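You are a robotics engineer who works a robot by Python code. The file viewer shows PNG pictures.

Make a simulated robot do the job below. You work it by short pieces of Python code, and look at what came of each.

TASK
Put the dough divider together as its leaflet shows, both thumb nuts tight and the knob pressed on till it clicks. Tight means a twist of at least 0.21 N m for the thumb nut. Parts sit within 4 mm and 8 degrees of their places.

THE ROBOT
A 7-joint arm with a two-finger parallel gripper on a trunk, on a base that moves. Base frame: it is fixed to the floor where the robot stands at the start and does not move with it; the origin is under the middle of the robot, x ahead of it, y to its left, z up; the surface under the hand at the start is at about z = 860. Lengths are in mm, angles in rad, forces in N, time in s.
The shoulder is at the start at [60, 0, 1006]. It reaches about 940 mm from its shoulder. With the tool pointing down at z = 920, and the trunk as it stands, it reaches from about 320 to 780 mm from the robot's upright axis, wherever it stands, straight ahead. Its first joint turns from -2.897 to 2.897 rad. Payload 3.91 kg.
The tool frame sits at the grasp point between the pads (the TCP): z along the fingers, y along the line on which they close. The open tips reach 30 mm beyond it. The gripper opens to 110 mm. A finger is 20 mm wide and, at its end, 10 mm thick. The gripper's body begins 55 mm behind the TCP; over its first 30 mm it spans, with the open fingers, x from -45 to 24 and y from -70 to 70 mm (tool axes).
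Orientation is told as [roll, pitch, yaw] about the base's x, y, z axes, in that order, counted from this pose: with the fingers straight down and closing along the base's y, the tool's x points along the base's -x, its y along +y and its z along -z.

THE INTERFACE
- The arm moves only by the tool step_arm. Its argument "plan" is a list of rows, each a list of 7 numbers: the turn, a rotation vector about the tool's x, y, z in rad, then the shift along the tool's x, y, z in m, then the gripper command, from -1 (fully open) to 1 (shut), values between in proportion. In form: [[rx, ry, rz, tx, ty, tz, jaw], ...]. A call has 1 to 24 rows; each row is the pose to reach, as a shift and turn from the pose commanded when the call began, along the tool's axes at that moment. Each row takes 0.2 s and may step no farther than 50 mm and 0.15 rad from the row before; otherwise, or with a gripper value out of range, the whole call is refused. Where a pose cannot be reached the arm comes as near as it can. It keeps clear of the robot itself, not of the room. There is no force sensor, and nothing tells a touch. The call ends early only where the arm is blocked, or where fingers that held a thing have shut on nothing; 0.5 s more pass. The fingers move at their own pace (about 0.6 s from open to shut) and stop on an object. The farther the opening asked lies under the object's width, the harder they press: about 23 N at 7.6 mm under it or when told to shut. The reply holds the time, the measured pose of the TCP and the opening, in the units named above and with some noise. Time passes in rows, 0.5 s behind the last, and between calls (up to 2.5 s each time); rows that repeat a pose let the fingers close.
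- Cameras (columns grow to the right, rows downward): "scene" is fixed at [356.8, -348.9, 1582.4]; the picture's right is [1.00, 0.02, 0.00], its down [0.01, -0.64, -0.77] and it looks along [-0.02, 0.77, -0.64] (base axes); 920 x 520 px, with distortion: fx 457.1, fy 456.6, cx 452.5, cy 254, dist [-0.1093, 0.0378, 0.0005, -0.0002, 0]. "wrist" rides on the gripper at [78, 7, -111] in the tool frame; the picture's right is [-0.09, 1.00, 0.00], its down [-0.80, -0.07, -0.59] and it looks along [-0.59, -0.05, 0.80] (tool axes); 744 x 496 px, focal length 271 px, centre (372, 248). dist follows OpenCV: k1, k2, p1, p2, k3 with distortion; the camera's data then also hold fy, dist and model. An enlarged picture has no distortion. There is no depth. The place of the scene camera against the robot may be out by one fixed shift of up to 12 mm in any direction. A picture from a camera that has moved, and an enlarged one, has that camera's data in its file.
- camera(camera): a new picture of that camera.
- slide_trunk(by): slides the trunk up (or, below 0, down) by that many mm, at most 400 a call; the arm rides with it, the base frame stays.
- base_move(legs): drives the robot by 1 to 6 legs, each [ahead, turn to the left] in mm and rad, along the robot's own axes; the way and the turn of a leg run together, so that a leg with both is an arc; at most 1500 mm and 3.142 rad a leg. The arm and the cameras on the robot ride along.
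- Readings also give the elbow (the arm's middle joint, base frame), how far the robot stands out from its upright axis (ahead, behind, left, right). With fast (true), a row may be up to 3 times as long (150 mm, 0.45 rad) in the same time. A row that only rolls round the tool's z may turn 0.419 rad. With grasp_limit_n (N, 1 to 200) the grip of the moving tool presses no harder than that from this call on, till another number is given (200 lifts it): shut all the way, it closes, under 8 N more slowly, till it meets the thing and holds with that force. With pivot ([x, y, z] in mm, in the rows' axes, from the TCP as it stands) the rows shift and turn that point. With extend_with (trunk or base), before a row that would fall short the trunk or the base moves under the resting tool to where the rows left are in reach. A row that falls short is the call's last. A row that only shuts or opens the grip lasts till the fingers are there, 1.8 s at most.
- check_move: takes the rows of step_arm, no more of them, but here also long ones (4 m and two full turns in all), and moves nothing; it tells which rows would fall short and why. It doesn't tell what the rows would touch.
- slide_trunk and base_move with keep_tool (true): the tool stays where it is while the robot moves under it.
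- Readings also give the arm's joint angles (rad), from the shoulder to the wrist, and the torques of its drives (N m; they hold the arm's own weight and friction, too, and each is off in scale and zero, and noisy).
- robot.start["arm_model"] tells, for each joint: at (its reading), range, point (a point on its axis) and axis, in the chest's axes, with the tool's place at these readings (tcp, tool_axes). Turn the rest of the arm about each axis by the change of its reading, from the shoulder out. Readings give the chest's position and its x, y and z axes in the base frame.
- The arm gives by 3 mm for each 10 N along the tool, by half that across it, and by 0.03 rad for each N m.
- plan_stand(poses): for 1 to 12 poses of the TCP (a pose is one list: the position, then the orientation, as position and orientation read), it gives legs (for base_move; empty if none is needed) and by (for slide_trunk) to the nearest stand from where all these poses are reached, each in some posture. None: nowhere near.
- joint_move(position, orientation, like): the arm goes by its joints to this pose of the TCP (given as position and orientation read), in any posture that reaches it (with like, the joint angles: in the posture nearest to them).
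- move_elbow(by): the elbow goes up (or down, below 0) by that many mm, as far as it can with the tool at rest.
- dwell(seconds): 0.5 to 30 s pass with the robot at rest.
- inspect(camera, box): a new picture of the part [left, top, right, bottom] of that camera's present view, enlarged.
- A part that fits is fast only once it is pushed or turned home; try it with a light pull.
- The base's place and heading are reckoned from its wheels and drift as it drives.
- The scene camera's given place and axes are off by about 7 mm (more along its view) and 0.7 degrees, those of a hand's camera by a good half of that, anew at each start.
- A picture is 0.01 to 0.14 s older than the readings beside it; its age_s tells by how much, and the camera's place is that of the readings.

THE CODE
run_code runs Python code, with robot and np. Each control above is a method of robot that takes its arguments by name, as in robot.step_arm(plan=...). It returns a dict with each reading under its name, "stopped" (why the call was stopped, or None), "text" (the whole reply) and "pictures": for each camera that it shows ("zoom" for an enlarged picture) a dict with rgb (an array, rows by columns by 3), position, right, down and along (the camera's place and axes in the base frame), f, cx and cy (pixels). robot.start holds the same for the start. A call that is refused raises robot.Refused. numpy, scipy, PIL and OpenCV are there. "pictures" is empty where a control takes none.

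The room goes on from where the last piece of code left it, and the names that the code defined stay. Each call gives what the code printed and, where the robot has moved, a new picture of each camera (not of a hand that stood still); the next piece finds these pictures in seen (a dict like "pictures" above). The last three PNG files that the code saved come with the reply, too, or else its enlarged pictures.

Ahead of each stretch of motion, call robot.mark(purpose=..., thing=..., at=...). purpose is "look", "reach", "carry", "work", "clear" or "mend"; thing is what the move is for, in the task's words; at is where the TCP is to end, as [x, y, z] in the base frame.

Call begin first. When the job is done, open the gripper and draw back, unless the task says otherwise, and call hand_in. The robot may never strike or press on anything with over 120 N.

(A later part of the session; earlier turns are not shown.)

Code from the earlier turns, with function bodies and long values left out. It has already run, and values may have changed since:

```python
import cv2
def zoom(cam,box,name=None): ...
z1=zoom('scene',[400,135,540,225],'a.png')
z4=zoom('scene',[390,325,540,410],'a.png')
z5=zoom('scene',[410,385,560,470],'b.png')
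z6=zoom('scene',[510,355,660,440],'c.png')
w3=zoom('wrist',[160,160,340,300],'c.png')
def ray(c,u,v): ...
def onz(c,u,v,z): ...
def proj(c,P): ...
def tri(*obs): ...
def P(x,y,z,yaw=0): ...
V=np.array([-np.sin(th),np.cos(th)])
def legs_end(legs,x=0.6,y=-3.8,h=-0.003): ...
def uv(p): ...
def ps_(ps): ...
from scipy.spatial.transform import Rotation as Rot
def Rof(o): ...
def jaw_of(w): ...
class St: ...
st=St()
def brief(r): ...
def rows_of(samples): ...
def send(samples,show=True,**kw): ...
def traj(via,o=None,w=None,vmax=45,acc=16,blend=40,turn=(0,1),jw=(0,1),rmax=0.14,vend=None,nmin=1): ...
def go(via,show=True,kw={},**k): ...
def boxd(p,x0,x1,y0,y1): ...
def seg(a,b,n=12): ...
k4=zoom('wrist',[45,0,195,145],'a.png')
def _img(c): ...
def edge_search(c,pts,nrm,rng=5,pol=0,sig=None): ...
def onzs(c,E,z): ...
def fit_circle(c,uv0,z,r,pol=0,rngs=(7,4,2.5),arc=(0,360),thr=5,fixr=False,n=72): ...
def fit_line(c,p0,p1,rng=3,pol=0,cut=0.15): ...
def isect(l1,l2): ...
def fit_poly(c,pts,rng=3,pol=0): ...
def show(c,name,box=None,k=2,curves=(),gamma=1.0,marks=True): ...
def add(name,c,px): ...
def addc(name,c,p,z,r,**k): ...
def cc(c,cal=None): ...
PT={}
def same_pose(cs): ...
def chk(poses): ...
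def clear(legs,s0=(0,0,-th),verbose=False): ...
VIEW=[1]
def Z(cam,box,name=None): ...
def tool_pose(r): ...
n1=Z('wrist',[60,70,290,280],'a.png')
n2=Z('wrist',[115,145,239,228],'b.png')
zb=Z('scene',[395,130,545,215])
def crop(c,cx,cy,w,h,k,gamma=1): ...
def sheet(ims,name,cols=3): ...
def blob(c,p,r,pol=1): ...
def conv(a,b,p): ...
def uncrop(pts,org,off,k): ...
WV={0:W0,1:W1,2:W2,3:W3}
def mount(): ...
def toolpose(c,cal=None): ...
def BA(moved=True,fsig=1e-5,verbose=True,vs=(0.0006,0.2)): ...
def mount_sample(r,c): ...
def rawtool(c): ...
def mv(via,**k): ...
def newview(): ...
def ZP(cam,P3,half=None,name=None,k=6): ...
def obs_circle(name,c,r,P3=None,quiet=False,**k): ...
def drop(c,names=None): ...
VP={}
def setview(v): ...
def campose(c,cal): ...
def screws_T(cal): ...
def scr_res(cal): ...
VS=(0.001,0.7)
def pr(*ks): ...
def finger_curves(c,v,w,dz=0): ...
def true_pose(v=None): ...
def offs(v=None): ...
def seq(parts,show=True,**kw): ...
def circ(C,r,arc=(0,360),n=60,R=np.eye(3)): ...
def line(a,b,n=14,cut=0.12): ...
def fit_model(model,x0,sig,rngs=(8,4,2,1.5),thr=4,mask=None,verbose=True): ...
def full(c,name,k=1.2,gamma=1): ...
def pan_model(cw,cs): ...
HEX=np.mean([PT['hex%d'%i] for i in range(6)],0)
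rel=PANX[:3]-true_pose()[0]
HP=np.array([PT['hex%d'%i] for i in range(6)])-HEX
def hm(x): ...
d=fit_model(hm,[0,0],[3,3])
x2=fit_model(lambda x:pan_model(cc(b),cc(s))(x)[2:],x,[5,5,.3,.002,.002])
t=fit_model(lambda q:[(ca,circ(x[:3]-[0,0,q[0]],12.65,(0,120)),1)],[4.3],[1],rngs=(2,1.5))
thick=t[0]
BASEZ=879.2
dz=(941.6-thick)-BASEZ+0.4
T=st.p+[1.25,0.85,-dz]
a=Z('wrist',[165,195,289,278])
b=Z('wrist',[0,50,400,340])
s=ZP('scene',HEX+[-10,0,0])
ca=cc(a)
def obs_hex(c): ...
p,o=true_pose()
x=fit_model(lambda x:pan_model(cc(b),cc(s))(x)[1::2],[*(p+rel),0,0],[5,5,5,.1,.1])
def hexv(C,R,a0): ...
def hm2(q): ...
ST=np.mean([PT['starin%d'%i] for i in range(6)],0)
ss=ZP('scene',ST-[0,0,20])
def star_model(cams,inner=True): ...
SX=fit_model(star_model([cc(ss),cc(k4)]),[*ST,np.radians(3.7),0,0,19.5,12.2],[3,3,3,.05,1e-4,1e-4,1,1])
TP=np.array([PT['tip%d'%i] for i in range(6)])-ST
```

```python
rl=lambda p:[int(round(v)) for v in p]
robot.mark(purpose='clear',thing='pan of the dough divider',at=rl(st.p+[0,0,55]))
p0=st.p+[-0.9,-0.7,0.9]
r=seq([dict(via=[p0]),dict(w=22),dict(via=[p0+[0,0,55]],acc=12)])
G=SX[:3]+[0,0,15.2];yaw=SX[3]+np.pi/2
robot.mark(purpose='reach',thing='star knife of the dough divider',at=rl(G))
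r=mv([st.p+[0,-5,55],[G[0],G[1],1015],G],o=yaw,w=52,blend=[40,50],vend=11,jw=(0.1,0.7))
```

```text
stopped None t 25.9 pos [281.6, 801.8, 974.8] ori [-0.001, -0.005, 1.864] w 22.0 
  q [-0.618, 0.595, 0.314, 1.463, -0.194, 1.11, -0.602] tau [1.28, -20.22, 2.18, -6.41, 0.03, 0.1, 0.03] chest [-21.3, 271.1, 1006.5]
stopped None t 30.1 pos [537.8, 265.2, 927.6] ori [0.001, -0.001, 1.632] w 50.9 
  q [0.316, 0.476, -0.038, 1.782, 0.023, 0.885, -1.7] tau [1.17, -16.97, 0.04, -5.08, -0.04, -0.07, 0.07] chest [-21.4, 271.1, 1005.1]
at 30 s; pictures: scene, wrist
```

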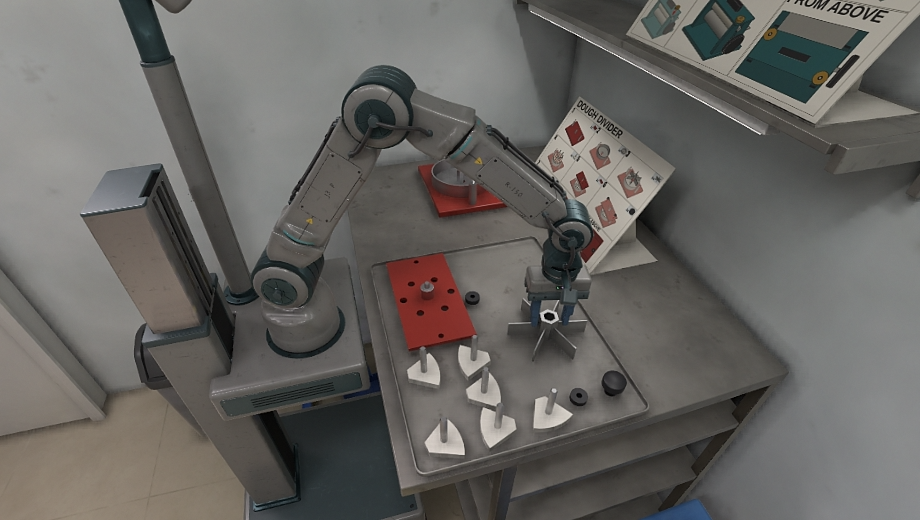

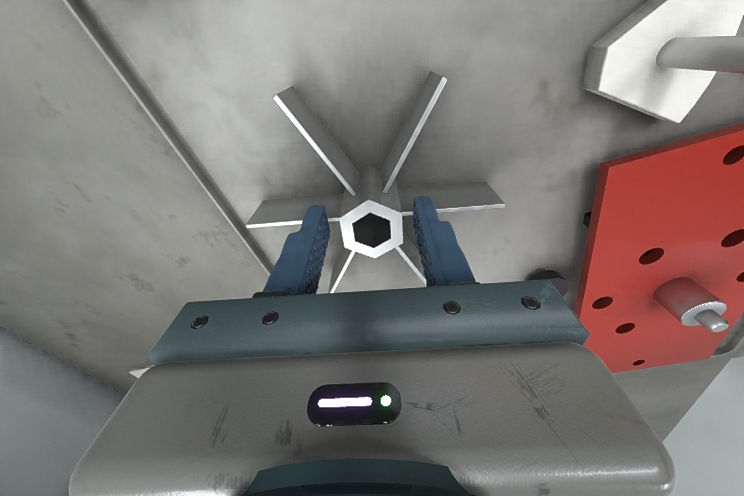

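```python
W=newview();setview(VIEW[0])
a=Z('wrist',[310,188,434,271]);b=Z('wrist',[520,140,744,380]);e=Z('wrist',[560,0,744,130])
xs=fit_model(star_model([cc(a)]),SX,[3,3,.01,.05,1e-4,1e-4,.3,.3])
I=hexv(xs[:3],xs[7],xs[3]+np.pi/6);I0=hexv(SX[:3],SX[7],SX[3]+np.pi/6)
for i in range(6):
    j=np.linalg.norm(I0-PT['starin%d'%i],axis=1).argmin();add('starin%d'%i,a,proj(cc(a),I[j])[0])
for k in ['h1','h5','h6']: obs_circle(k,b,8.1,pol=1,rngs=(3,1.5))
obs_circle('hf',b,5.7,pol=1,rngs=(3,1.5))
SD=BA(vs=VS)
SX=fit_model(star_model([cc(ss),cc(k4),cc(a)]),SX,[3,3,3,.05,1e-4,1e-4,1,1])
p,R=toolpose(W);print('in tool',R.T@(SX[:3]-p),true_pose()[1][2]-SX[3]-np.pi/2,offs())
HEX=np.mean([PT['hex%d'%i] for i in range(6)],0);print(HEX)
full(b,'a.png',gamma=.7);full(e,'b.png')
```

```text
view 10 cmd [537.491 264.969 927.747] [0.    0.    1.633] reply [537.8, 265.2, 927.6] [0.001, -0.001, 1.632] pic [539.453 262.819 928.036] [ 0.002 -0.003  1.632]
fit [537.529 265.57  912.547   0.062   0.     -0.     19.735  12.195] sd [0.01  0.013 0.01  0.002 0.    0.    0.013 0.013] inl 8/8 8/8 7/8 8/8 8/8 8/8 8/8 8/8 8/8 8/8 8/8 8/8
h1 r 7.95 mad 0.03 72 C [305.741 399.768 882.655] d [0.57  0.334]
h5 r 8.0 mad 0.04 72 C [331.461 313.476 882.629] d [0.548 0.456]
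h6 r 7.98 mad 0.04 72 C [343.449 364.051 882.656] d [0.466 0.409]
hf r 5.5 mad 0.05 72 C [260.826 459.384 882.649] d [0.576 0.247]
w [-2.817 -4.862  0.864  1.361 -2.248 -3.946] +- [0.863 0.994 0.617 0.12  0.55  0.41 ]
s [ 1.545  1.74  -3.236 -0.231  2.123 13.568] +- [0.672 1.218 0.875 1.192 0.781 1.217]
T0 [-0.082 -0.037 -5.331  0.087 -4.004 -0.035] +- [0.289 0.29  1.109 1.    0.88  0.276]
f [0. 0.] x [-1.162 -0.073 -0.095 -1.695] outliers,rms ([], np.float64(0.2636473089048304)) 
scr [ 0.   0.2  0.1  0.2  0.  -0.2  0.  -0.3 -0.2 -0.3  0.  -0.3  0.   0.3  0.2  0.3 -0.2 -0.  -0.1  0.   0.   0.1 -0.  -0.   0.5  0.   0.2 -0.2 -0.1
  0.2]
{0: [-1.1, 0.1, 1.6, 0.6, 0.2, -0.5], 1: [0.2, -0.5, -1.5, -0.6, -0.2, 0.3], 3: [-0.3, 0.5, 0.4, 0.3, 0.2, -0.1], 4: [0.0, -0.5, -0.2, -0.5, -0.6, -0.0], 6: [0.2, -0.2, 0.1, 0.3, 0.5, -0.1], 8: [0.1, -0.0, 0.1, -0.1, 0.3, 0.2], 10: [-0.1, 0.4, 0.0, -0.1, -0.5, 0.3]}
fit [537.411 265.23  912.667   0.063   0.      0.     19.739  12.168] sd [0.01  0.014 0.02  0.002 0.    0.    0.01  0.012] inl 8/8 8/8 8/8 8/8 8/8 8/8 8/8 8/8 8/8 8/8 8/8 8/8 8/8 8/8 8/8 8/8 8/8 8/8 8/8 8/8 8/8 8/8 8/8 8/8 8/8 8/8 7/8 8/8 8/8 8/8 8/8 8/8 8/8 8/8 8/8 8/8
in tool [-1.72   0.974 15.409] -0.0010743037519262977 (array([ 1.031, -1.423,  0.324]), array([ 0.002, -0.002, -0.001]))
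[362.777 825.369 929.932]
at 30 s; pictures: a.png, b.png
```

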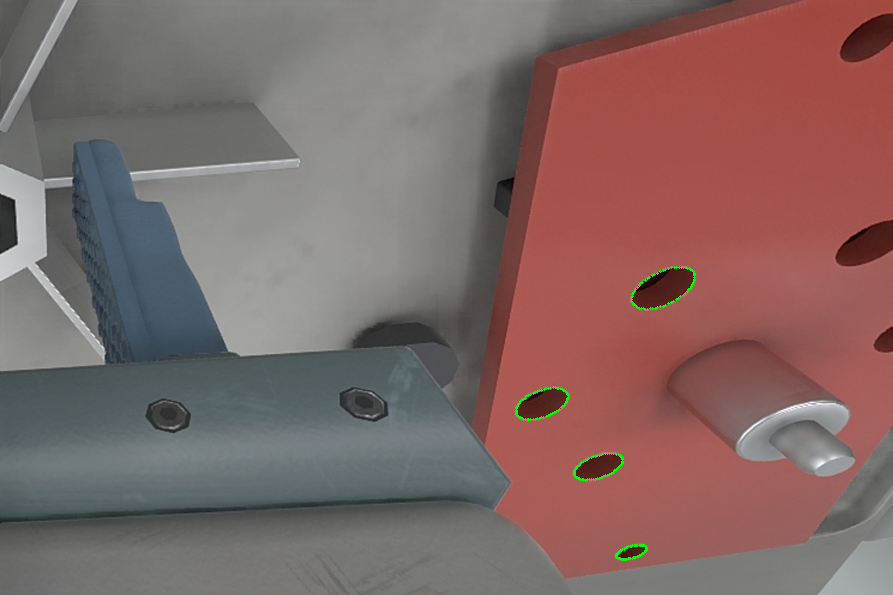

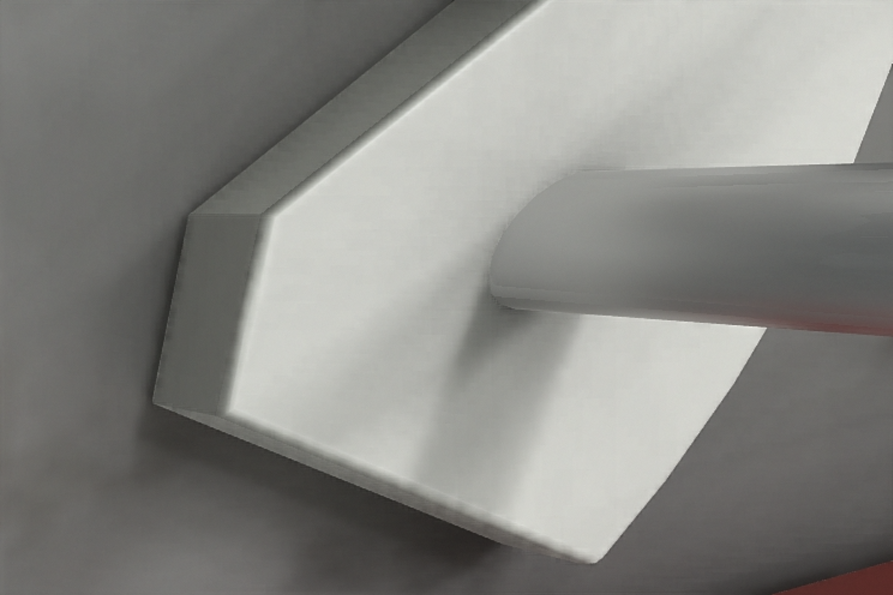

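```python
p0=st.p+[-1.0,1.5,-0.2]
r=seq([dict(via=[p0],w=42),dict(w=0)])
A0=np.radians(16.55)
if not r['stopped'] and 30<r['width']<37:
    T=np.array([HEX[0]+.3,HEX[1]+1.0,1002])
    robot.mark(purpose='carry',thing='star knife of the dough divider',at=rl([T[0],T[1],949]))
    r=mv([st.p+[0,0,70],[*(st.p[:2]+220*V),1058],[T[0],T[1],1058],T],o=[0,-0.002,A0+np.pi/3+.002],blend=[40,80,28],vend=11,turn=(.15,.8))
```

```text
stopped None t 31.1 pos [536.4, 266.7, 927.3] ori [0.001, -0.001, 1.632] w 33.5 
  q [0.312, 0.473, -0.038, 1.789, 0.023, 0.883, -1.695] tau [0.65, -16.88, -0.04, -5.39, 0.03, 0.17, -0.02] chest [-21.4, 271.2, 1005.1]
stopped None t 35.4 pos [362.3, 826.2, 1001.2] ori [-0.002, 0.003, 1.339] w 33.5 
  q [-0.63, 0.735, 0.187, 1.114, -0.131, 1.306, -0.237] tau [0.92, -23.88, 1.18, -7.23, 0.01, -0.08, 0.07] chest [-21.4, 271.4, 1005.1]
at 35 s; pictures: scene, wrist
```

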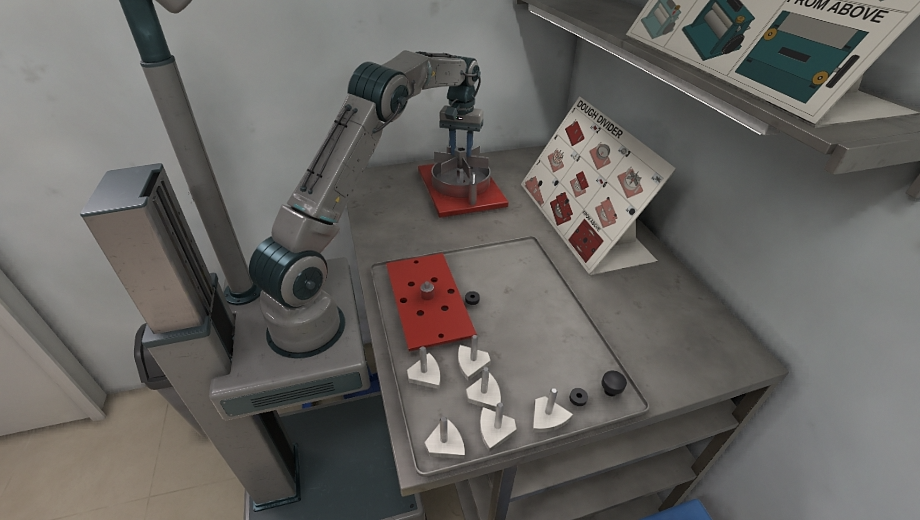

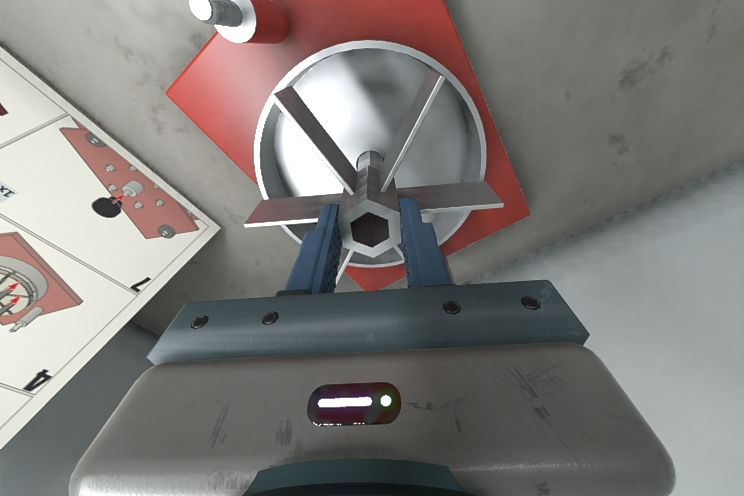

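```python
W=newview();setview(VIEW[0])
a=Z('wrist',[290,140,450,265]);b=Z('wrist',[170,0,560,290]);s=ZP('scene',HEX+[0,0,20])
PT['rim2']=np.r_[HEX[:2],920.0]
obs_circle('rim2',b,85.73,pol=-1,rngs=(3,1.5));obs_circle('rim2',s,85.73,pol=-1,rngs=(2,1.5),arc=(-200,30))
obs_circle('sh_n',b,11,pol=-1,rngs=(3,1.5),arc=(30,250))
SD=BA(vs=VS,verbose=False);pr('rim2','sh_n');HEX=np.mean([PT['hex%d'%i] for i in range(6)],0);print(HEX,offs())
def star_full(cams,blade_cams):
    m0=star_model(cams)
    def m(q):
        R=Rot.from_rotvec([q[4],q[5],0]).as_matrix()@Rot.from_euler('z',q[3]).as_matrix();out=[(c,C_,0 if pl<0 else pl) for c,C_,pl in m0(q)]
        for c in blade_cams:
            for i in range(6):
                Rk=R@Rot.from_euler('z',i*np.pi/3).as_matrix()
                out+=[(c,q[:3]+line([25,-q[8],-16.9],[79,-q[8],-16.9],10)@Rk.T,-1),(c,q[:3]+line([79,q[8],-16.9],[25,q[8],-16.9],10)@Rk.T,-1)]
        return out
    return m
p,o=true_pose()
x=fit_model(star_full([cc(a),cc(s)],[cc(b),cc(s)]),[*(p-[0,0,15.3]),A0-np.pi/6,0,0,19.74,12.17,1.2],[3,3,3,.05,.05,.05,.03,.03,.3],rngs=(4,2,1.5))
bot=x[:3]-50.2*Rot.from_rotvec([x[4],x[5],0]).as_matrix()[:,2]
print('bottom-hex',bot-HEX,'top-hex',x[:3]-HEX,'yaw err deg',np.degrees(x[3]-A0+np.pi/6))
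full(a,'a.png');full(b,'b.png');full(s,'c.png')
```

```text
view 12 cmd [ 363.077  826.369 1002.   ] [ 0.    -0.002  1.338] reply [362.3, 826.2, 1001.2] [-0.002, 0.003, 1.339] pic [ 362.123  826.434 1001.141] [-0.002 -0.     1.34 ]
rim2 r 85.11 mad 0.03 57 C [362.87  826.107 920.   ] d [0.093 0.738]
rim2 r 85.44 mad 0.05 43 C [363.686 825.658 920.   ] d [0.909 0.289]
sh_n r 10.98 mad 0.02 31 C [394.747 715.734 943.954] d [-0.844  0.645]
rim2 [363.457 826.03  919.865] [0.457 0.945 0.706]
sh_n [395.418 715.457 943.815] [0.397 0.719 0.456]
[362.561 825.763 929.794] (array([-0.376, -0.407, -0.644]), array([-0.002,  0.003,  0.001]))
fit [362.85  826.587 987.112  -0.228  -0.002  -0.003  19.552  12.099   1.178] sd [0.014 0.025 0.029 0.001 0.001 0.001 0.018 0.016 0.019] inl 7/8 8/8 8/8 8/8 8/8 8/8 8/8 8/8 8/8 8/8 8/8 8/8 7/8 8/8 7/8 8/8 8/8 8/8 8/8 8/8 8/8 8/8 3/8 8/8 9/10 5/10 6/10 7/10 0/10 1/10 1/10 10/10 9/10 10/10 5/10 7/10 10/10 0/10 7/10 7/10 1/10 1/10 1/10 10/10 10/10 10/10 10/10 0/10
bottom-hex [0.421 0.71  7.117] top-hex [ 0.289  0.824 57.317] yaw err deg 0.3644339810650232
at 35 s; pictures: a.png, b.png, c.png
```

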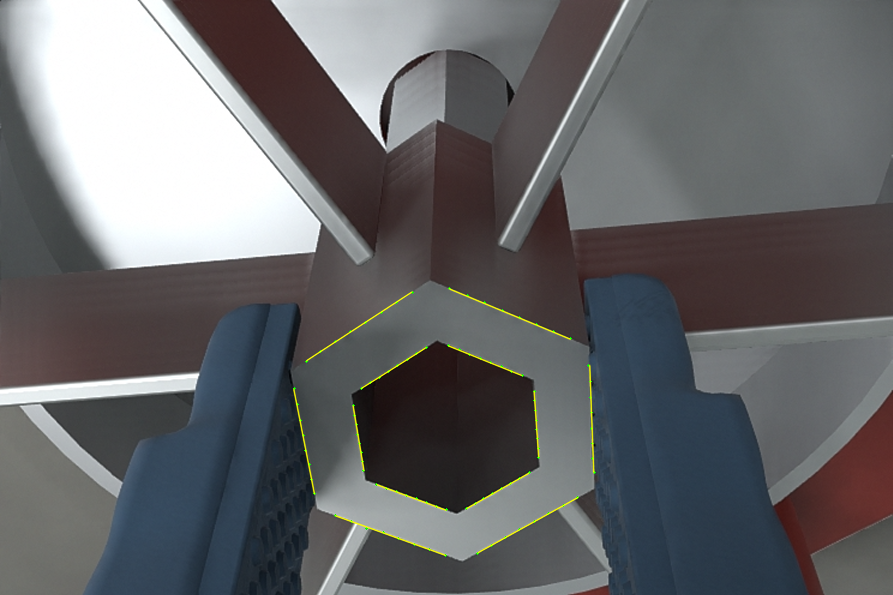

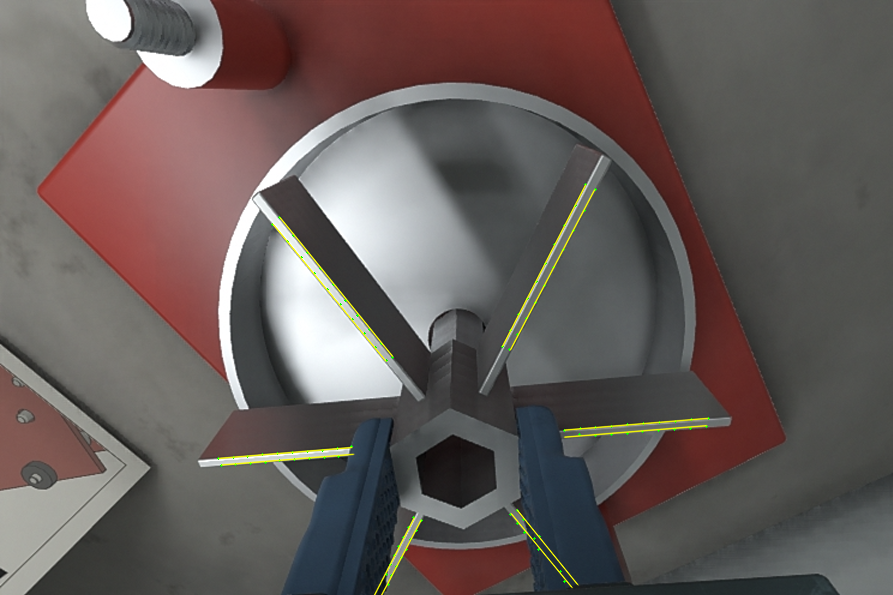

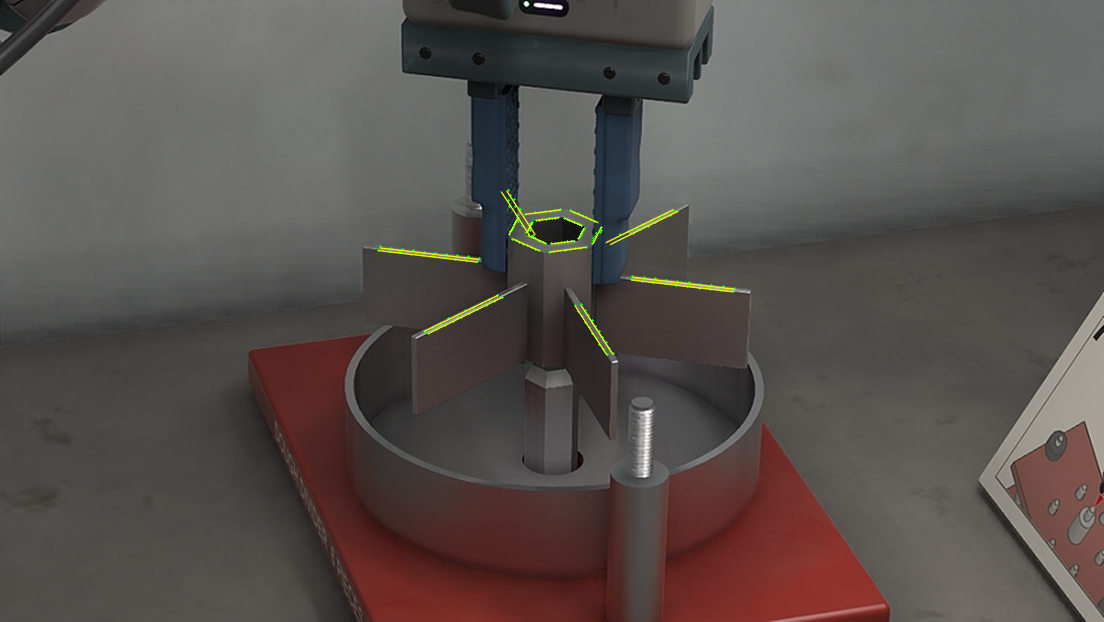

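```python
T=st.p+[-0.6,-0.6,-53.2]
r=seq([dict(via=[[T[0],T[1],st.p[2]-4],T],o=st.o+[0.001,0.001,-0.005],acc=4,vmax=12,blend=2,turn=(0,.3))])
print(T)
```

```text
stopped None t 37.2 pos [362.5, 825.8, 949.4] ori [-0.001, 0.002, 1.329] w 33.5 
  q [-0.628, 0.773, 0.182, 1.196, -0.136, 1.185, -0.222] tau [0.95, -23.43, 1.68, -6.83, 0.05, -0.35, 0.07] chest [-21.4, 271.3, 1005.1]
[362.477 825.769 948.8  ]
at 37 s; pictures: scene, wrist
```

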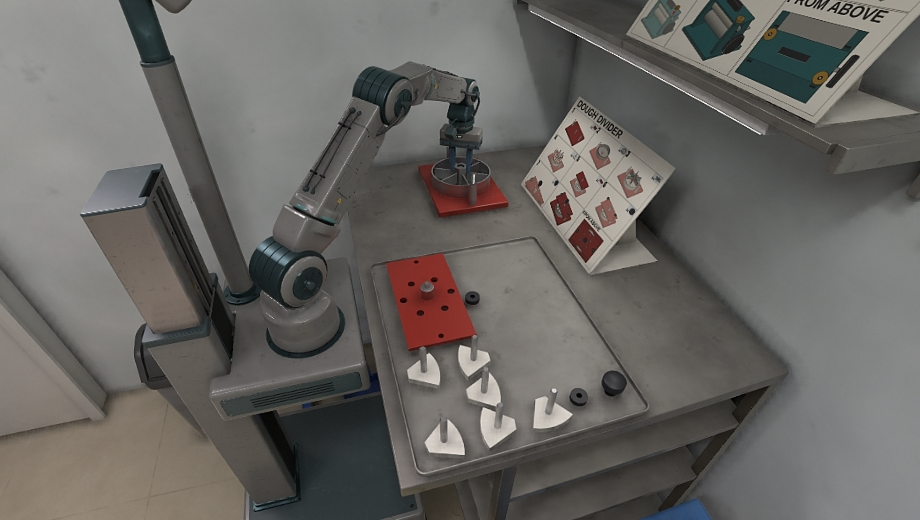

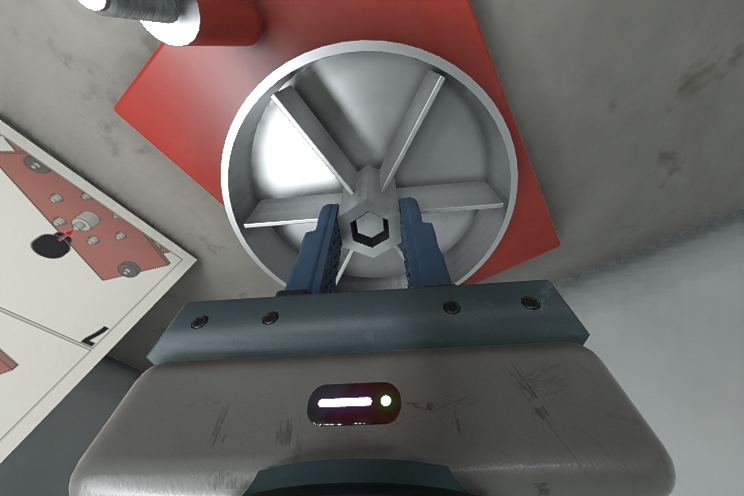

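```python
W=newview();setview(VIEW[0])
a=Z('wrist',[308,185,432,268]);b=Z('wrist',[130,0,560,290]);s=ZP('scene',HEX+[0,0,20])
obs_circle('rim2',b,85.5,pol=-1,rngs=(3,1.5),arc=(-220,20));obs_circle('sh_n',b,11,pol=-1,rngs=(3,1.5),arc=(50,230))
HP=np.array([PT['hex%d'%i] for i in range(6)])-HEX
SD=BA(vs=VS,fsig=0.005);HEX=np.mean([PT['hex%d'%i] for i in range(6)],0);print(HEX,offs());pr('rim2','stud_n','stud_f','wA','hf','hn')
p,o=true_pose()
x=fit_model(star_full([cc(a),cc(s)],[cc(b),cc(s)]),[*(p-[0,0,15.3]),A0-np.pi/6,0,0,19.7,12.15,1.2],[3,3,3,.05,.05,.05,.1,.1,.3],rngs=(4,2,1.5));STAR=x
print(x[:3]-HEX,np.degrees(x[3]-A0+np.pi/6))
def wedge_outline(sh):
    Ro,xi,g=sh[:3];Rs=52.;n=np.array([-np.sin(np.pi/6),np.cos(np.pi/6)]);d=np.array([np.cos(np.pi/6),np.sin(np.pi/6)])
    po=d*np.sqrt(Ro**2-g**2)-g*n;t=(xi+g*n[0])/d[0];pi_=d*t-g*n;am=np.degrees(np.arctan2(po[1],po[0]))
    P_=lambda p,s=1:np.array([p[0]-Rs,s*p[1],0.])
    return [line(P_(pi_,-1),P_(po,-1),14,.06),circ([-Rs,0,0],Ro,(-am*.93,am*.93),18),line(P_(po),P_(pi_),14,.06),line(P_(pi_),P_(pi_,-1),8)]
def wedge_curves(c,q,sh,stem=True):
    """q: stem top xyz, yaw, tilt x,y ; sh: Ro, xi, gap, depth of top face, thickness"""
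    R=Rot.from_rotvec([q[4],q[5],0]).as_matrix()@Rot.from_euler('z',q[3]).as_matrix()
    out=[(c,q[:3]+(L-[0,0,sh[3]])@R.T,-1) for L in wedge_outline(sh)]
    if stem: out.append((c,circ(q[:3],4.03,n=24,R=R),0))
    return out
WZ=PT['wA'][2]
WI={'A':(z4,(206.5,140),15),'B':(z4,(516,69),195),'C':(z4,(583,264),12),'D':(z5,(216,201),25),'E':(z5,(546,117),190),'F':(z6,(270,208),-68)}
WG={}
for k,(c,p,ph) in WI.items():
    d=cc(c);P0=fit_circle(d,p,WZ,4,rngs=(2,1.5))['C'];cams=[d]+([cc(w3)] if k in 'AD' else [])
    m=lambda q:sum([wedge_curves(c_,np.r_[q[:4],0,0],q[4:]) for c_ in cams],[])
    q=fit_model(m,[*P0,np.radians(ph),80,22,2.5,64],[.3,.3,.05,.2,2,2,1,2],rngs=(9,6,3,2,1.5));WG[k]=q;print(k,np.degrees(q[3]))
full(z4,'a.png');full(z5,'b.png');full(z6,'c.png')
```

```text
view 13 cmd [362.477 825.769 948.8  ] [ 0.001 -0.001  1.333] reply [362.5, 825.8, 949.4] [-0.001, 0.002, 1.329] pic [363.097 824.828 949.584] [-0.001  0.002  1.331]
rim2 r 85.52 mad 0.02 48 C [363.839 826.512 919.865] d [0.382 0.482]
sh_n r 11.03 mad 0.04 23 C [395.844 715.452 943.815] d [ 0.426 -0.005]
w [-2.904 -4.868  0.805  1.364 -2.239 -3.99 ] +- [0.876 0.978 0.597 0.122 0.538 0.431]
s [ 1.697  1.649 -3.279 -0.022  2.324 12.552] +- [0.792 1.174 0.869 1.136 0.9   2.305]
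T0 [-0.077 -0.037 -5.296 -0.082 -3.931 -0.016] +- [0.289 0.29  1.096 0.97  0.885 0.276]
f [0.519 0.996] x [-1.188 -0.06  -0.087 -1.694] outliers,rms ([], np.float64(0.2618463443194769)) 
scr [ 0.   0.3  0.1  0.2 -0.  -0.2  0.  -0.4 -0.1 -0.4  0.  -0.3  0.   0.3  0.2  0.3 -0.2 -0.  -0.1  0.   0.1  0.1  0.  -0.1  0.4 -0.   0.2 -0.3 -0.1
  0.2]
{0: [-1.1, 0.1, 1.6, 0.5, 0.2, -0.4], 1: [0.2, -0.5, -1.5, -0.5, -0.3, 0.4], 3: [-0.3, 0.4, 0.4, 0.2, 0.3, -0.1], 4: [0.1, -0.4, -0.1, -0.5, -0.5, -0.1], 6: [0.3, -0.2, 0.1, 0.3, 0.6, -0.1], 8: [0.1, 0.0, 0.1, -0.2, 0.5, 0.1], 10: [-0.1, 0.5, 0.1, -0.0, -0.4, 0.2], 12: [-0.0, -0.2, -0.2, 0.5, -0.3, 0.4], 13: [-0.1, 0.1, 0.2, -0.1, -0.1, -0.3]}
[362.658 825.629 929.803] (array([ 0.159, -0.556,  0.342]), array([-0.002,  0.003, -0.003]))
rim2 [363.572 826.101 919.784] [0.395 0.847 0.707]
stud_n [395.492 715.314 973.865] [0.348 0.695 0.424]
stud_f [329.68  935.718 973.897] [0.463 0.877 0.461]
wA [297.195 160.26  940.643] [0.495 0.788 0.491]
hf [260.255 459.355 882.664] [0.356 0.711 0.472]
hn [326.003 238.742 882.621] [0.435 0.743 0.477]
fit [362.829 825.966 934.403  -0.239   0.001  -0.003  19.59   12.135   1.223] sd [0.013 0.025 0.032 0.001 0.001 0.001 0.017 0.014 0.019] inl 8/8 8/8 8/8 8/8 8/8 8/8 7/8 8/8 8/8 8/8 8/8 8/8 6/8 8/8 7/8 8/8 8/8 8/8 8/8 8/8 8/8 8/8 3/8 8/8 9/10 9/10 6/10 7/10 2/10 2/10 6/10 10/10 10/10 10/10 0/10 5/10 8/10 4/10 7/10 8/10 1/10 1/10 1/10 10/10 10/10 10/10 8/10 3/10
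[0.171 0.336 4.6  ] -0.27186857274904225
fit [297.223 160.189 940.641   0.286  79.897  21.873   2.637  64.613] sd [0.03  0.024 0.034 0.001 0.042 0.053 0.031 0.057] inl 14/14 18/18 12/14 8/8 24/24 12/14 16/18 13/14 8/8 24/24
A 16.397867062182783
fit [388.621 188.672 940.643   3.345  79.957  21.776   2.728  64.436] sd [0.037 0.058 0.05  0.002 0.055 0.059 0.037 0.074] inl 12/14 17/18 14/14 8/8 24/24
B 191.67550298009888
fit [405.762 118.405 940.642   0.202  79.925  21.851   2.546  64.829] sd [0.037 0.053 0.05  0.002 0.054 0.062 0.034 0.077] inl 13/14 16/18 9/14 7/8 24/24
C 11.57808996594415
fit [337.851  23.98  940.674   0.463  79.861  21.735   2.562  64.538] sd [0.033 0.024 0.04  0.001 0.045 0.061 0.029 0.06 ] inl 14/14 17/18 12/14 7/8 14/24 10/14 18/18 14/14 7/8 23/24
D 26.539634077863447
fit [426.04   50.386 940.643   3.259  79.954  21.822   2.718  64.534] sd [0.036 0.048 0.05  0.002 0.051 0.065 0.043 0.099] inl 11/14 18/18 13/14 8/8 23/24
E 186.70329529879524
fit [514.463  76.933 940.642  -1.219  80.08   21.832   2.785  64.407] sd [0.041 0.049 0.05  0.002 0.077 0.089 0.055 0.13 ] inl 14/14 18/18 10/14 8/8 24/24
F -69.8150611472061
at 37 s; pictures: a.png, b.png, c.png
```

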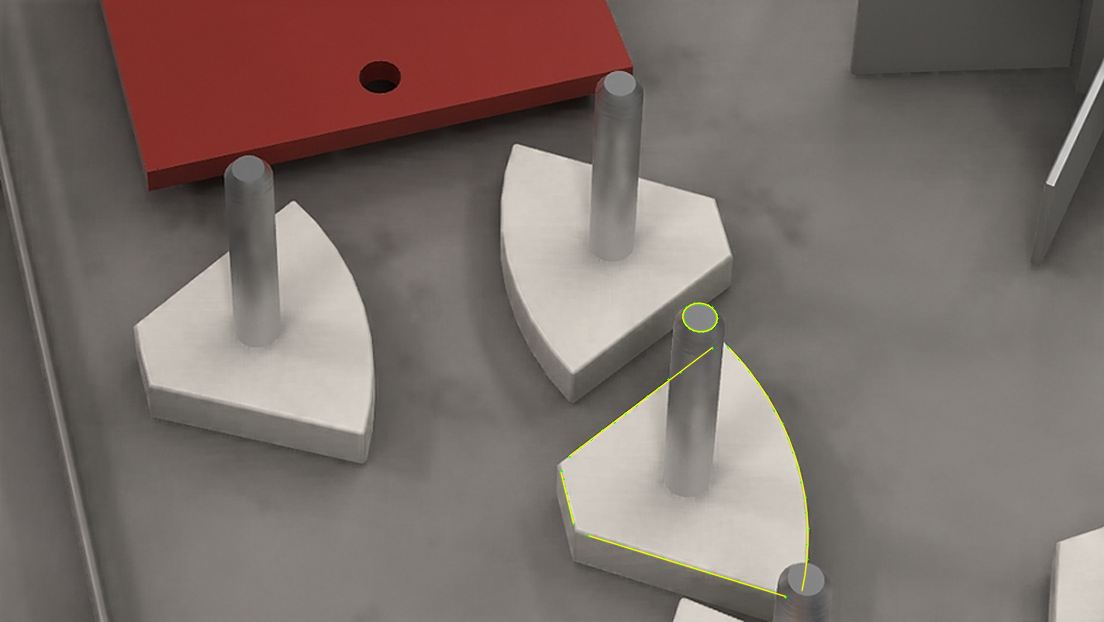

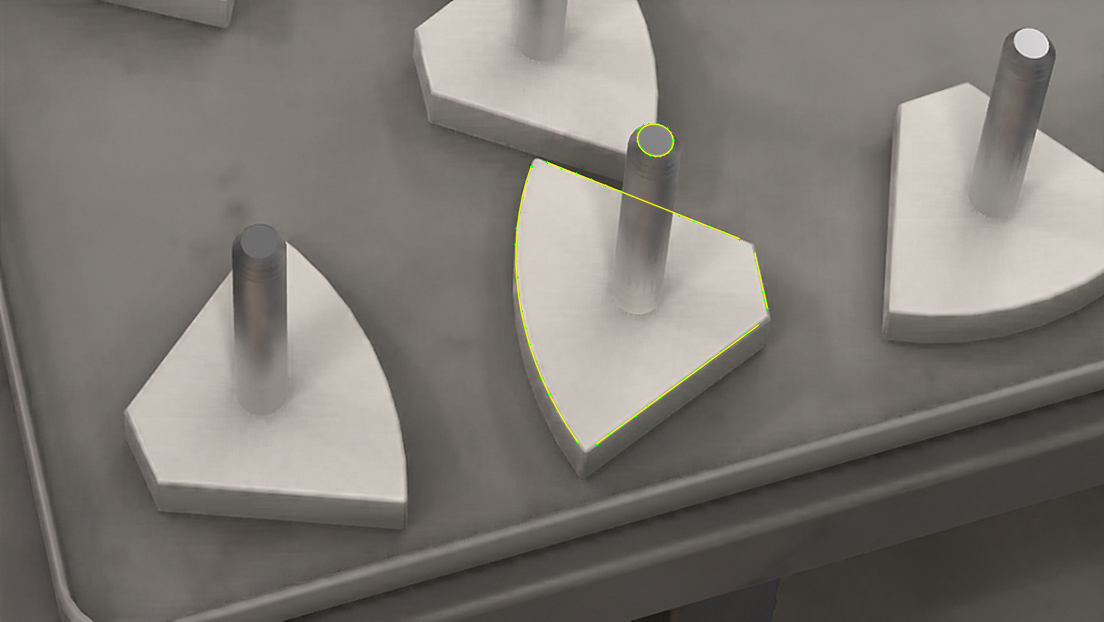

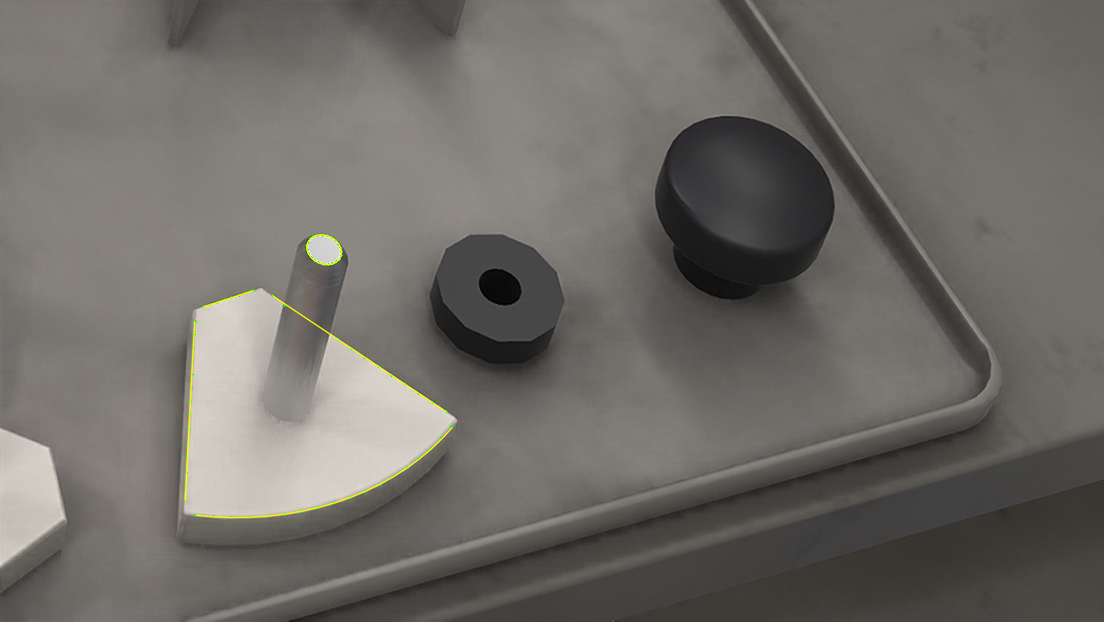

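```python
SH=np.array([79.95,21.8,2.65,64.55]);WH=78.3
def newview(quiet=False):
    W=robot.camera(camera='wrist')['pictures']['wrist'];W['kind']='wrist';W['view']=VIEW[0];WV[VIEW[0]]=W;setview(VIEW[0])
    if not quiet: print('view',VIEW[0],'read-cmd',VP[VIEW[0]][0]-st.p,(VP[VIEW[0]][1]-st.o+np.pi)%(2*np.pi)-np.pi)
    return W
import itertools
def boxpts(x,y,z): return np.array(list(itertools.product(x,y,z)),float)
def hand_solids(p,R,w,cam=True):
    S=[boxpts((-10.5,10.5),(s*w/2,s*(w/2+11.5)),(0,30.3)) for s in (1,-1)]+[boxpts((-11,11),(s*w/2,s*(w/2+18)),(-55,4)) for s in (1,-1)]+[boxpts((-45,25),(-62,62),(-85,-54))]
    if cam: S.append(boxpts((24,105),(-12,26),(-150,-98)))
    return [p+X@R.T for X in S]
def hidden(c,E,solids,m=2.5):
    h=np.zeros(len(E),bool)
    for X in solids:
        H_=cv2.convexHull(proj(c,X).astype(np.float32))
        h|=np.array([cv2.pointPolygonTest(H_,(float(u_),float(v_)),True)>-m for u_,v_ in E])
    return h
def wedge_solids(q):
    R=Rot.from_rotvec([q[4],q[5],0]).as_matrix()@Rot.from_euler('z',q[3]).as_matrix();O=np.vstack(wedge_outline([81.5,21,1.5]))
    return [q[:3]+np.vstack([O-[0,0,SH[3]],O-[0,0,WH]])@R.T,q[:3]+np.vstack([circ([0,0,-3],6.5,n=12),circ([0,0,-SH[3]],6.5,n=12)])@R.T]
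def shifted(c,d):
    """camera moved by d[:3] and turned about the upright by d[3]"""
    e=dict(c);Q=Rot.from_euler('z',d[3]).as_matrix();e['position']=c['position']+d[:3]
    for k in ('right','down','along'): e[k]=Q@c[k]
    return e
def reach_wedge(k,yaw,off=np.zeros(3)):
    G=WG[k][:3]+[0,0,4]-off
    robot.mark(purpose='reach',thing='wedge plunger of the dough divider',at=rl(G))
    d=(G-st.p)[:2];d/=np.linalg.norm(d)
    return mv([[*(st.p[:2]+12*d),max(st.p[2]+12,1022)],[G[0],G[1],1005],G],o=yaw,w=30,blend=[30,32],vend=11,jw=(0.1,0.7))
def see_grasp(k):
    W=newview();b=Z('wrist',[290,110,460,265]);cb=cc(b);p,R=toolpose(W);q0=np.r_[WG[k][:4],0,0]
    sol=hand_solids(p,R,st.w,False)
    def mask(c,E,nr,Cv): return ~hidden(c,E,sol+(wedge_solids(q0)[1:] if Cv[0,2]<q0[2]-30 else []))
    q=fit_model(lambda q:wedge_curves(cb,q,SH),q0,[3,3,1,.01,.001,.001],mask=mask,rngs=(7,4,2,1.5))
    print('stem top - tcp',q[:3]-p,'yaw diff',q[3]-q0[3]);full(b,'a.png');return q[:3]-p
robot.mark(purpose='clear',thing='star knife of the dough divider',at=rl(st.p+[0,0,45]))
r=seq([dict(w=46),dict(via=[st.p+[0,0,45]],acc=12)],show=False)
r=reach_wedge('D',np.radians(16.5))
d=see_grasp('D')
```

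```text
stopped None t 43.9 pos [338.0, 23.3, 946.5] ori [0.001, 0.001, 0.289] w 30.5 
  q [0.461, 0.281, -0.639, 2.108, 0.227, 0.819, -1.229] tau [1.01, -11.91, -1.23, -5.04, 0.08, -0.09, 0.05] chest [-21.4, 269.7, 1007.5]
view 15 read-cmd [-0.113 -1.275  1.43 ] [0.001 0.003 0.002]
fit [336.922  24.941 940.999   0.468  -0.003   0.001] sd [0.088 0.035 0.134 0.002 0.001 0.001] inl 10/14 7/18 14/14 8/8 22/24
stem top - tcp [-0.817  2.237 -5.104] yaw diff 0.004858305390789797
at 44 s; pictures: scene, wrist, a.png
```

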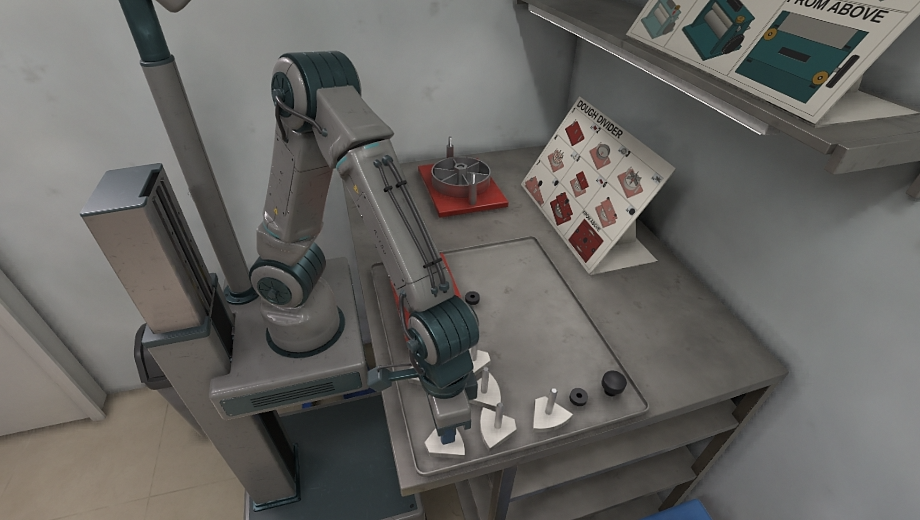

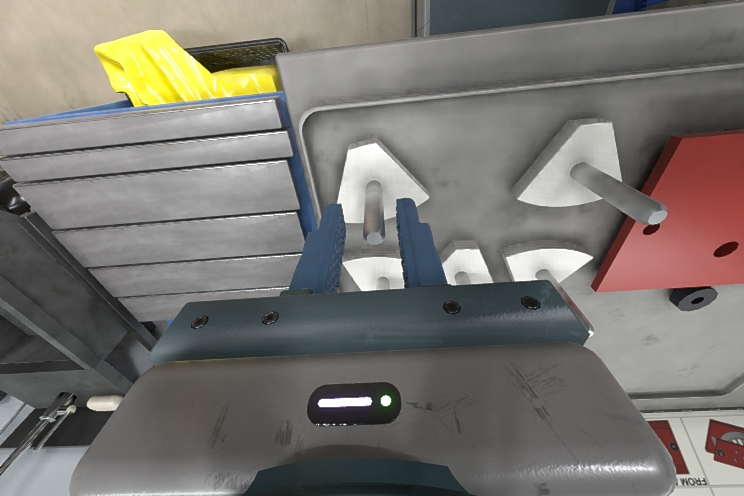

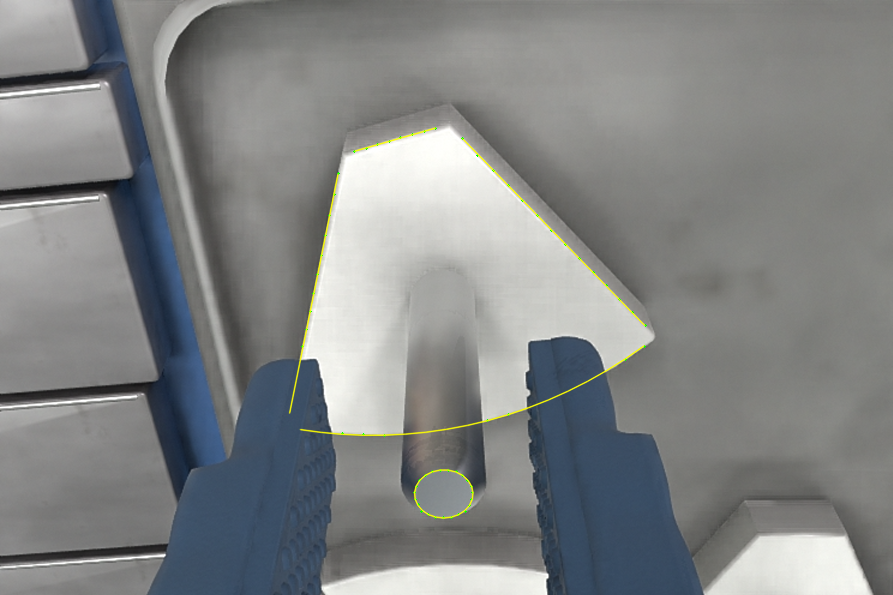

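```python
a=ZP('wrist',PT['wD']);e=ZP('wrist',PT['wA']);e2=ZP('wrist',PT['nut1'])
obs_circle('wD',a,4.03,P3=PT['wD']+[-0.9,1,0],rngs=(5,2,1.5),thr=3);obs_circle('wA',e,4.03,P3=PT['wA']+[-0.9,1,0],rngs=(5,2,1.5),thr=3);obs_circle('nut1',e2,5.24,P3=PT['nut1']+[-0.9,1,0],pol=1,rngs=(5,2,1.5));obs_circle('h4',e2,8.05,P3=PT['h4']+[-0.9,1,0],pol=1,rngs=(5,2,1.5))
SD=BA(vs=VS,fsig=0.003);HEX=np.mean([PT['hex%d'%i] for i in range(6)],0);print(HEX,offs());pr('rim2','stud_n','stud_f','wA','wD','hf','hn')
SA=ZP('scene',HEX)
x=fit_model(star_full([cc(SA)],[cc(SA)]),[*(HEX+[0,0,4.4]),A0-np.pi/6,0,0,19.65,12.15,1.2],[3,3,.2,.05,.001,.001,.1,.1,.3],rngs=(2,1.5));STAR=x
print(x[:3]-HEX,np.degrees(x[3]-A0+np.pi/6));f=obs_circle(None,SA,85.5,PT['rim2'],pol=-1,rngs=(2,1.5))
def refit_wedges(keys):
    for k in keys:
        c,p,ph=WI[k];d=cc(c);P0=fit_circle(d,p,PT['wA'][2],4,rngs=(2,1.5))['C']
        WG[k]=fit_model(lambda q:wedge_curves(d,np.r_[q,0,0],SH),[*P0,WG[k][3]],[.3,.3,.05,.2],rngs=(3,2,1.5))
refit_wedges('ABCDEF')
full(SA,'a.png');full(e,'b.png',k=.8)
```

```text
wD r 4.02 mad 0.02 72 C [337.202  24.996 940.602] d [0.314 0.056]
wA r 4.02 mad 0.01 72 C [296.418 161.575 940.643] d [0.123 0.315]
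nut1 r 5.25 mad 0.03 72 C [388.563 355.275 877.693] d [0.072 0.237]
numpy/_core/fromnumeric.py:3860: RuntimeWarning: Mean of empty slice.
  return _methods._mean(a, axis=axis, dtype=dtype,
numpy/_core/_methods.py:144: RuntimeWarning: invalid value encountered in scalar divide
  ret = ret.dtype.type(ret / rcount)
h4 r 8.05 mad nan 0 C [280.161 299.444 882.634] d [ 0. -0.]
w [-2.686 -4.98   0.936  1.412 -1.869 -3.682] +- [0.808 0.806 0.547 0.092 0.411 0.325]
s [ 1.402  1.872 -3.191 -0.14   1.87  13.73 ] +- [0.697 1.097 0.86  1.114 0.758 1.711]
T0 [-0.089 -0.037 -5.212 -0.261 -3.556 -0.025] +- [0.288 0.289 1.066 0.832 0.803 0.274]
f [0.269 0.135] x [-1.619 -0.082 -0.1   -1.694] outliers,rms ([], np.float64(0.2571388831890391)) 
scr [ 0.1  0.2  0.1  0.2 -0.  -0.1  0.1 -0.2 -0.2 -0.3 -0.  -0.3  0.   0.3  0.2  0.3 -0.2 -0.  -0.1  0.   0.   0.1 -0.  -0.1  0.4  0.1  0.2 -0.2 -0.2
  0.2]
{0: [-1.2, 0.1, 1.7, 0.4, 0.4, -0.4], 1: [0.2, -0.5, -1.5, -0.4, -0.4, 0.3], 3: [-0.2, 0.5, 0.5, 0.3, 0.4, -0.2], 4: [0.0, -0.5, -0.1, -0.6, -0.4, -0.0], 6: [0.3, -0.1, 0.1, 0.3, 0.7, -0.1], 8: [0.1, 0.0, 0.1, -0.2, 0.4, 0.2], 10: [-0.1, 0.5, 0.2, -0.2, -0.3, 0.3], 12: [-0.1, -0.2, -0.2, 0.4, -0.3, 0.4], 13: [-0.2, 0.1, 0.2, -0.3, -0.1, -0.3], 15: [0.3, 0.0, -0.5, 0.3, -0.4, -0.1]}
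[362.6   825.99  929.866] (array([ 0.14 , -1.654,  1.319]), array([0.002, 0.003, 0.001]))
rim2 [363.522 826.415 919.87 ] [0.387 0.778 0.682]
stud_n [395.411 715.721 973.914] [0.34  0.571 0.407]
stud_f [329.641 936.043 973.942] [0.45  0.744 0.446]
wA [297.066 160.907 940.88 ] [0.374 0.524 0.396]
wD [337.623  24.685 940.841] [0.45  0.578 0.425]
hf [260.183 459.828 882.81 ] [0.305 0.515 0.414]
hn [325.879 239.319 882.787] [0.346 0.511 0.415]
fit [362.945 844.255 924.135  -0.239   0.002  -0.001  19.946  12.323   1.408] sd [0.033 2.966 1.631 0.001 0.001 0.001 0.07  0.053 0.036] inl 8/8 8/8 8/8 8/8 8/8 8/8 8/8 8/8 8/8 8/8 8/8 8/8 8/10 8/10 10/10 9/10 7/10 6/10 10/10 10/10 10/10 10/10 10/10 10/10
[ 0.345 18.265 -5.731] -0.25337421916573705
None r 85.46 mad 0.05 71 C [363.499 826.545 919.87 ] d [-0.023  0.129]
fit [297.096 160.768 940.88    0.285] sd [0.026 0.048 0.049 0.002] inl 14/14 18/18 12/14 7/8 24/24
fit [388.451 189.291 940.872   3.345] sd [0.024 0.05  0.05  0.001] inl 12/14 17/18 14/14 8/8 24/24
fit [405.536 118.937 940.884   0.202] sd [0.025 0.047 0.05  0.002] inl 13/14 16/18 10/14 7/8 24/24
fit [337.623  24.735 940.884   0.463] sd [0.024 0.04  0.05  0.001] inl 14/14 17/18 12/14 7/8 14/24
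fit [425.818  51.089 940.874   3.259] sd [0.023 0.041 0.05  0.002] inl 11/14 18/18 13/14 8/8 22/24
fit [514.229  77.584 940.877  -1.218] sd [0.032 0.037 0.049 0.001] inl 14/14 18/18 10/14 8/8 24/24
at 44 s; pictures: a.png, b.png
```

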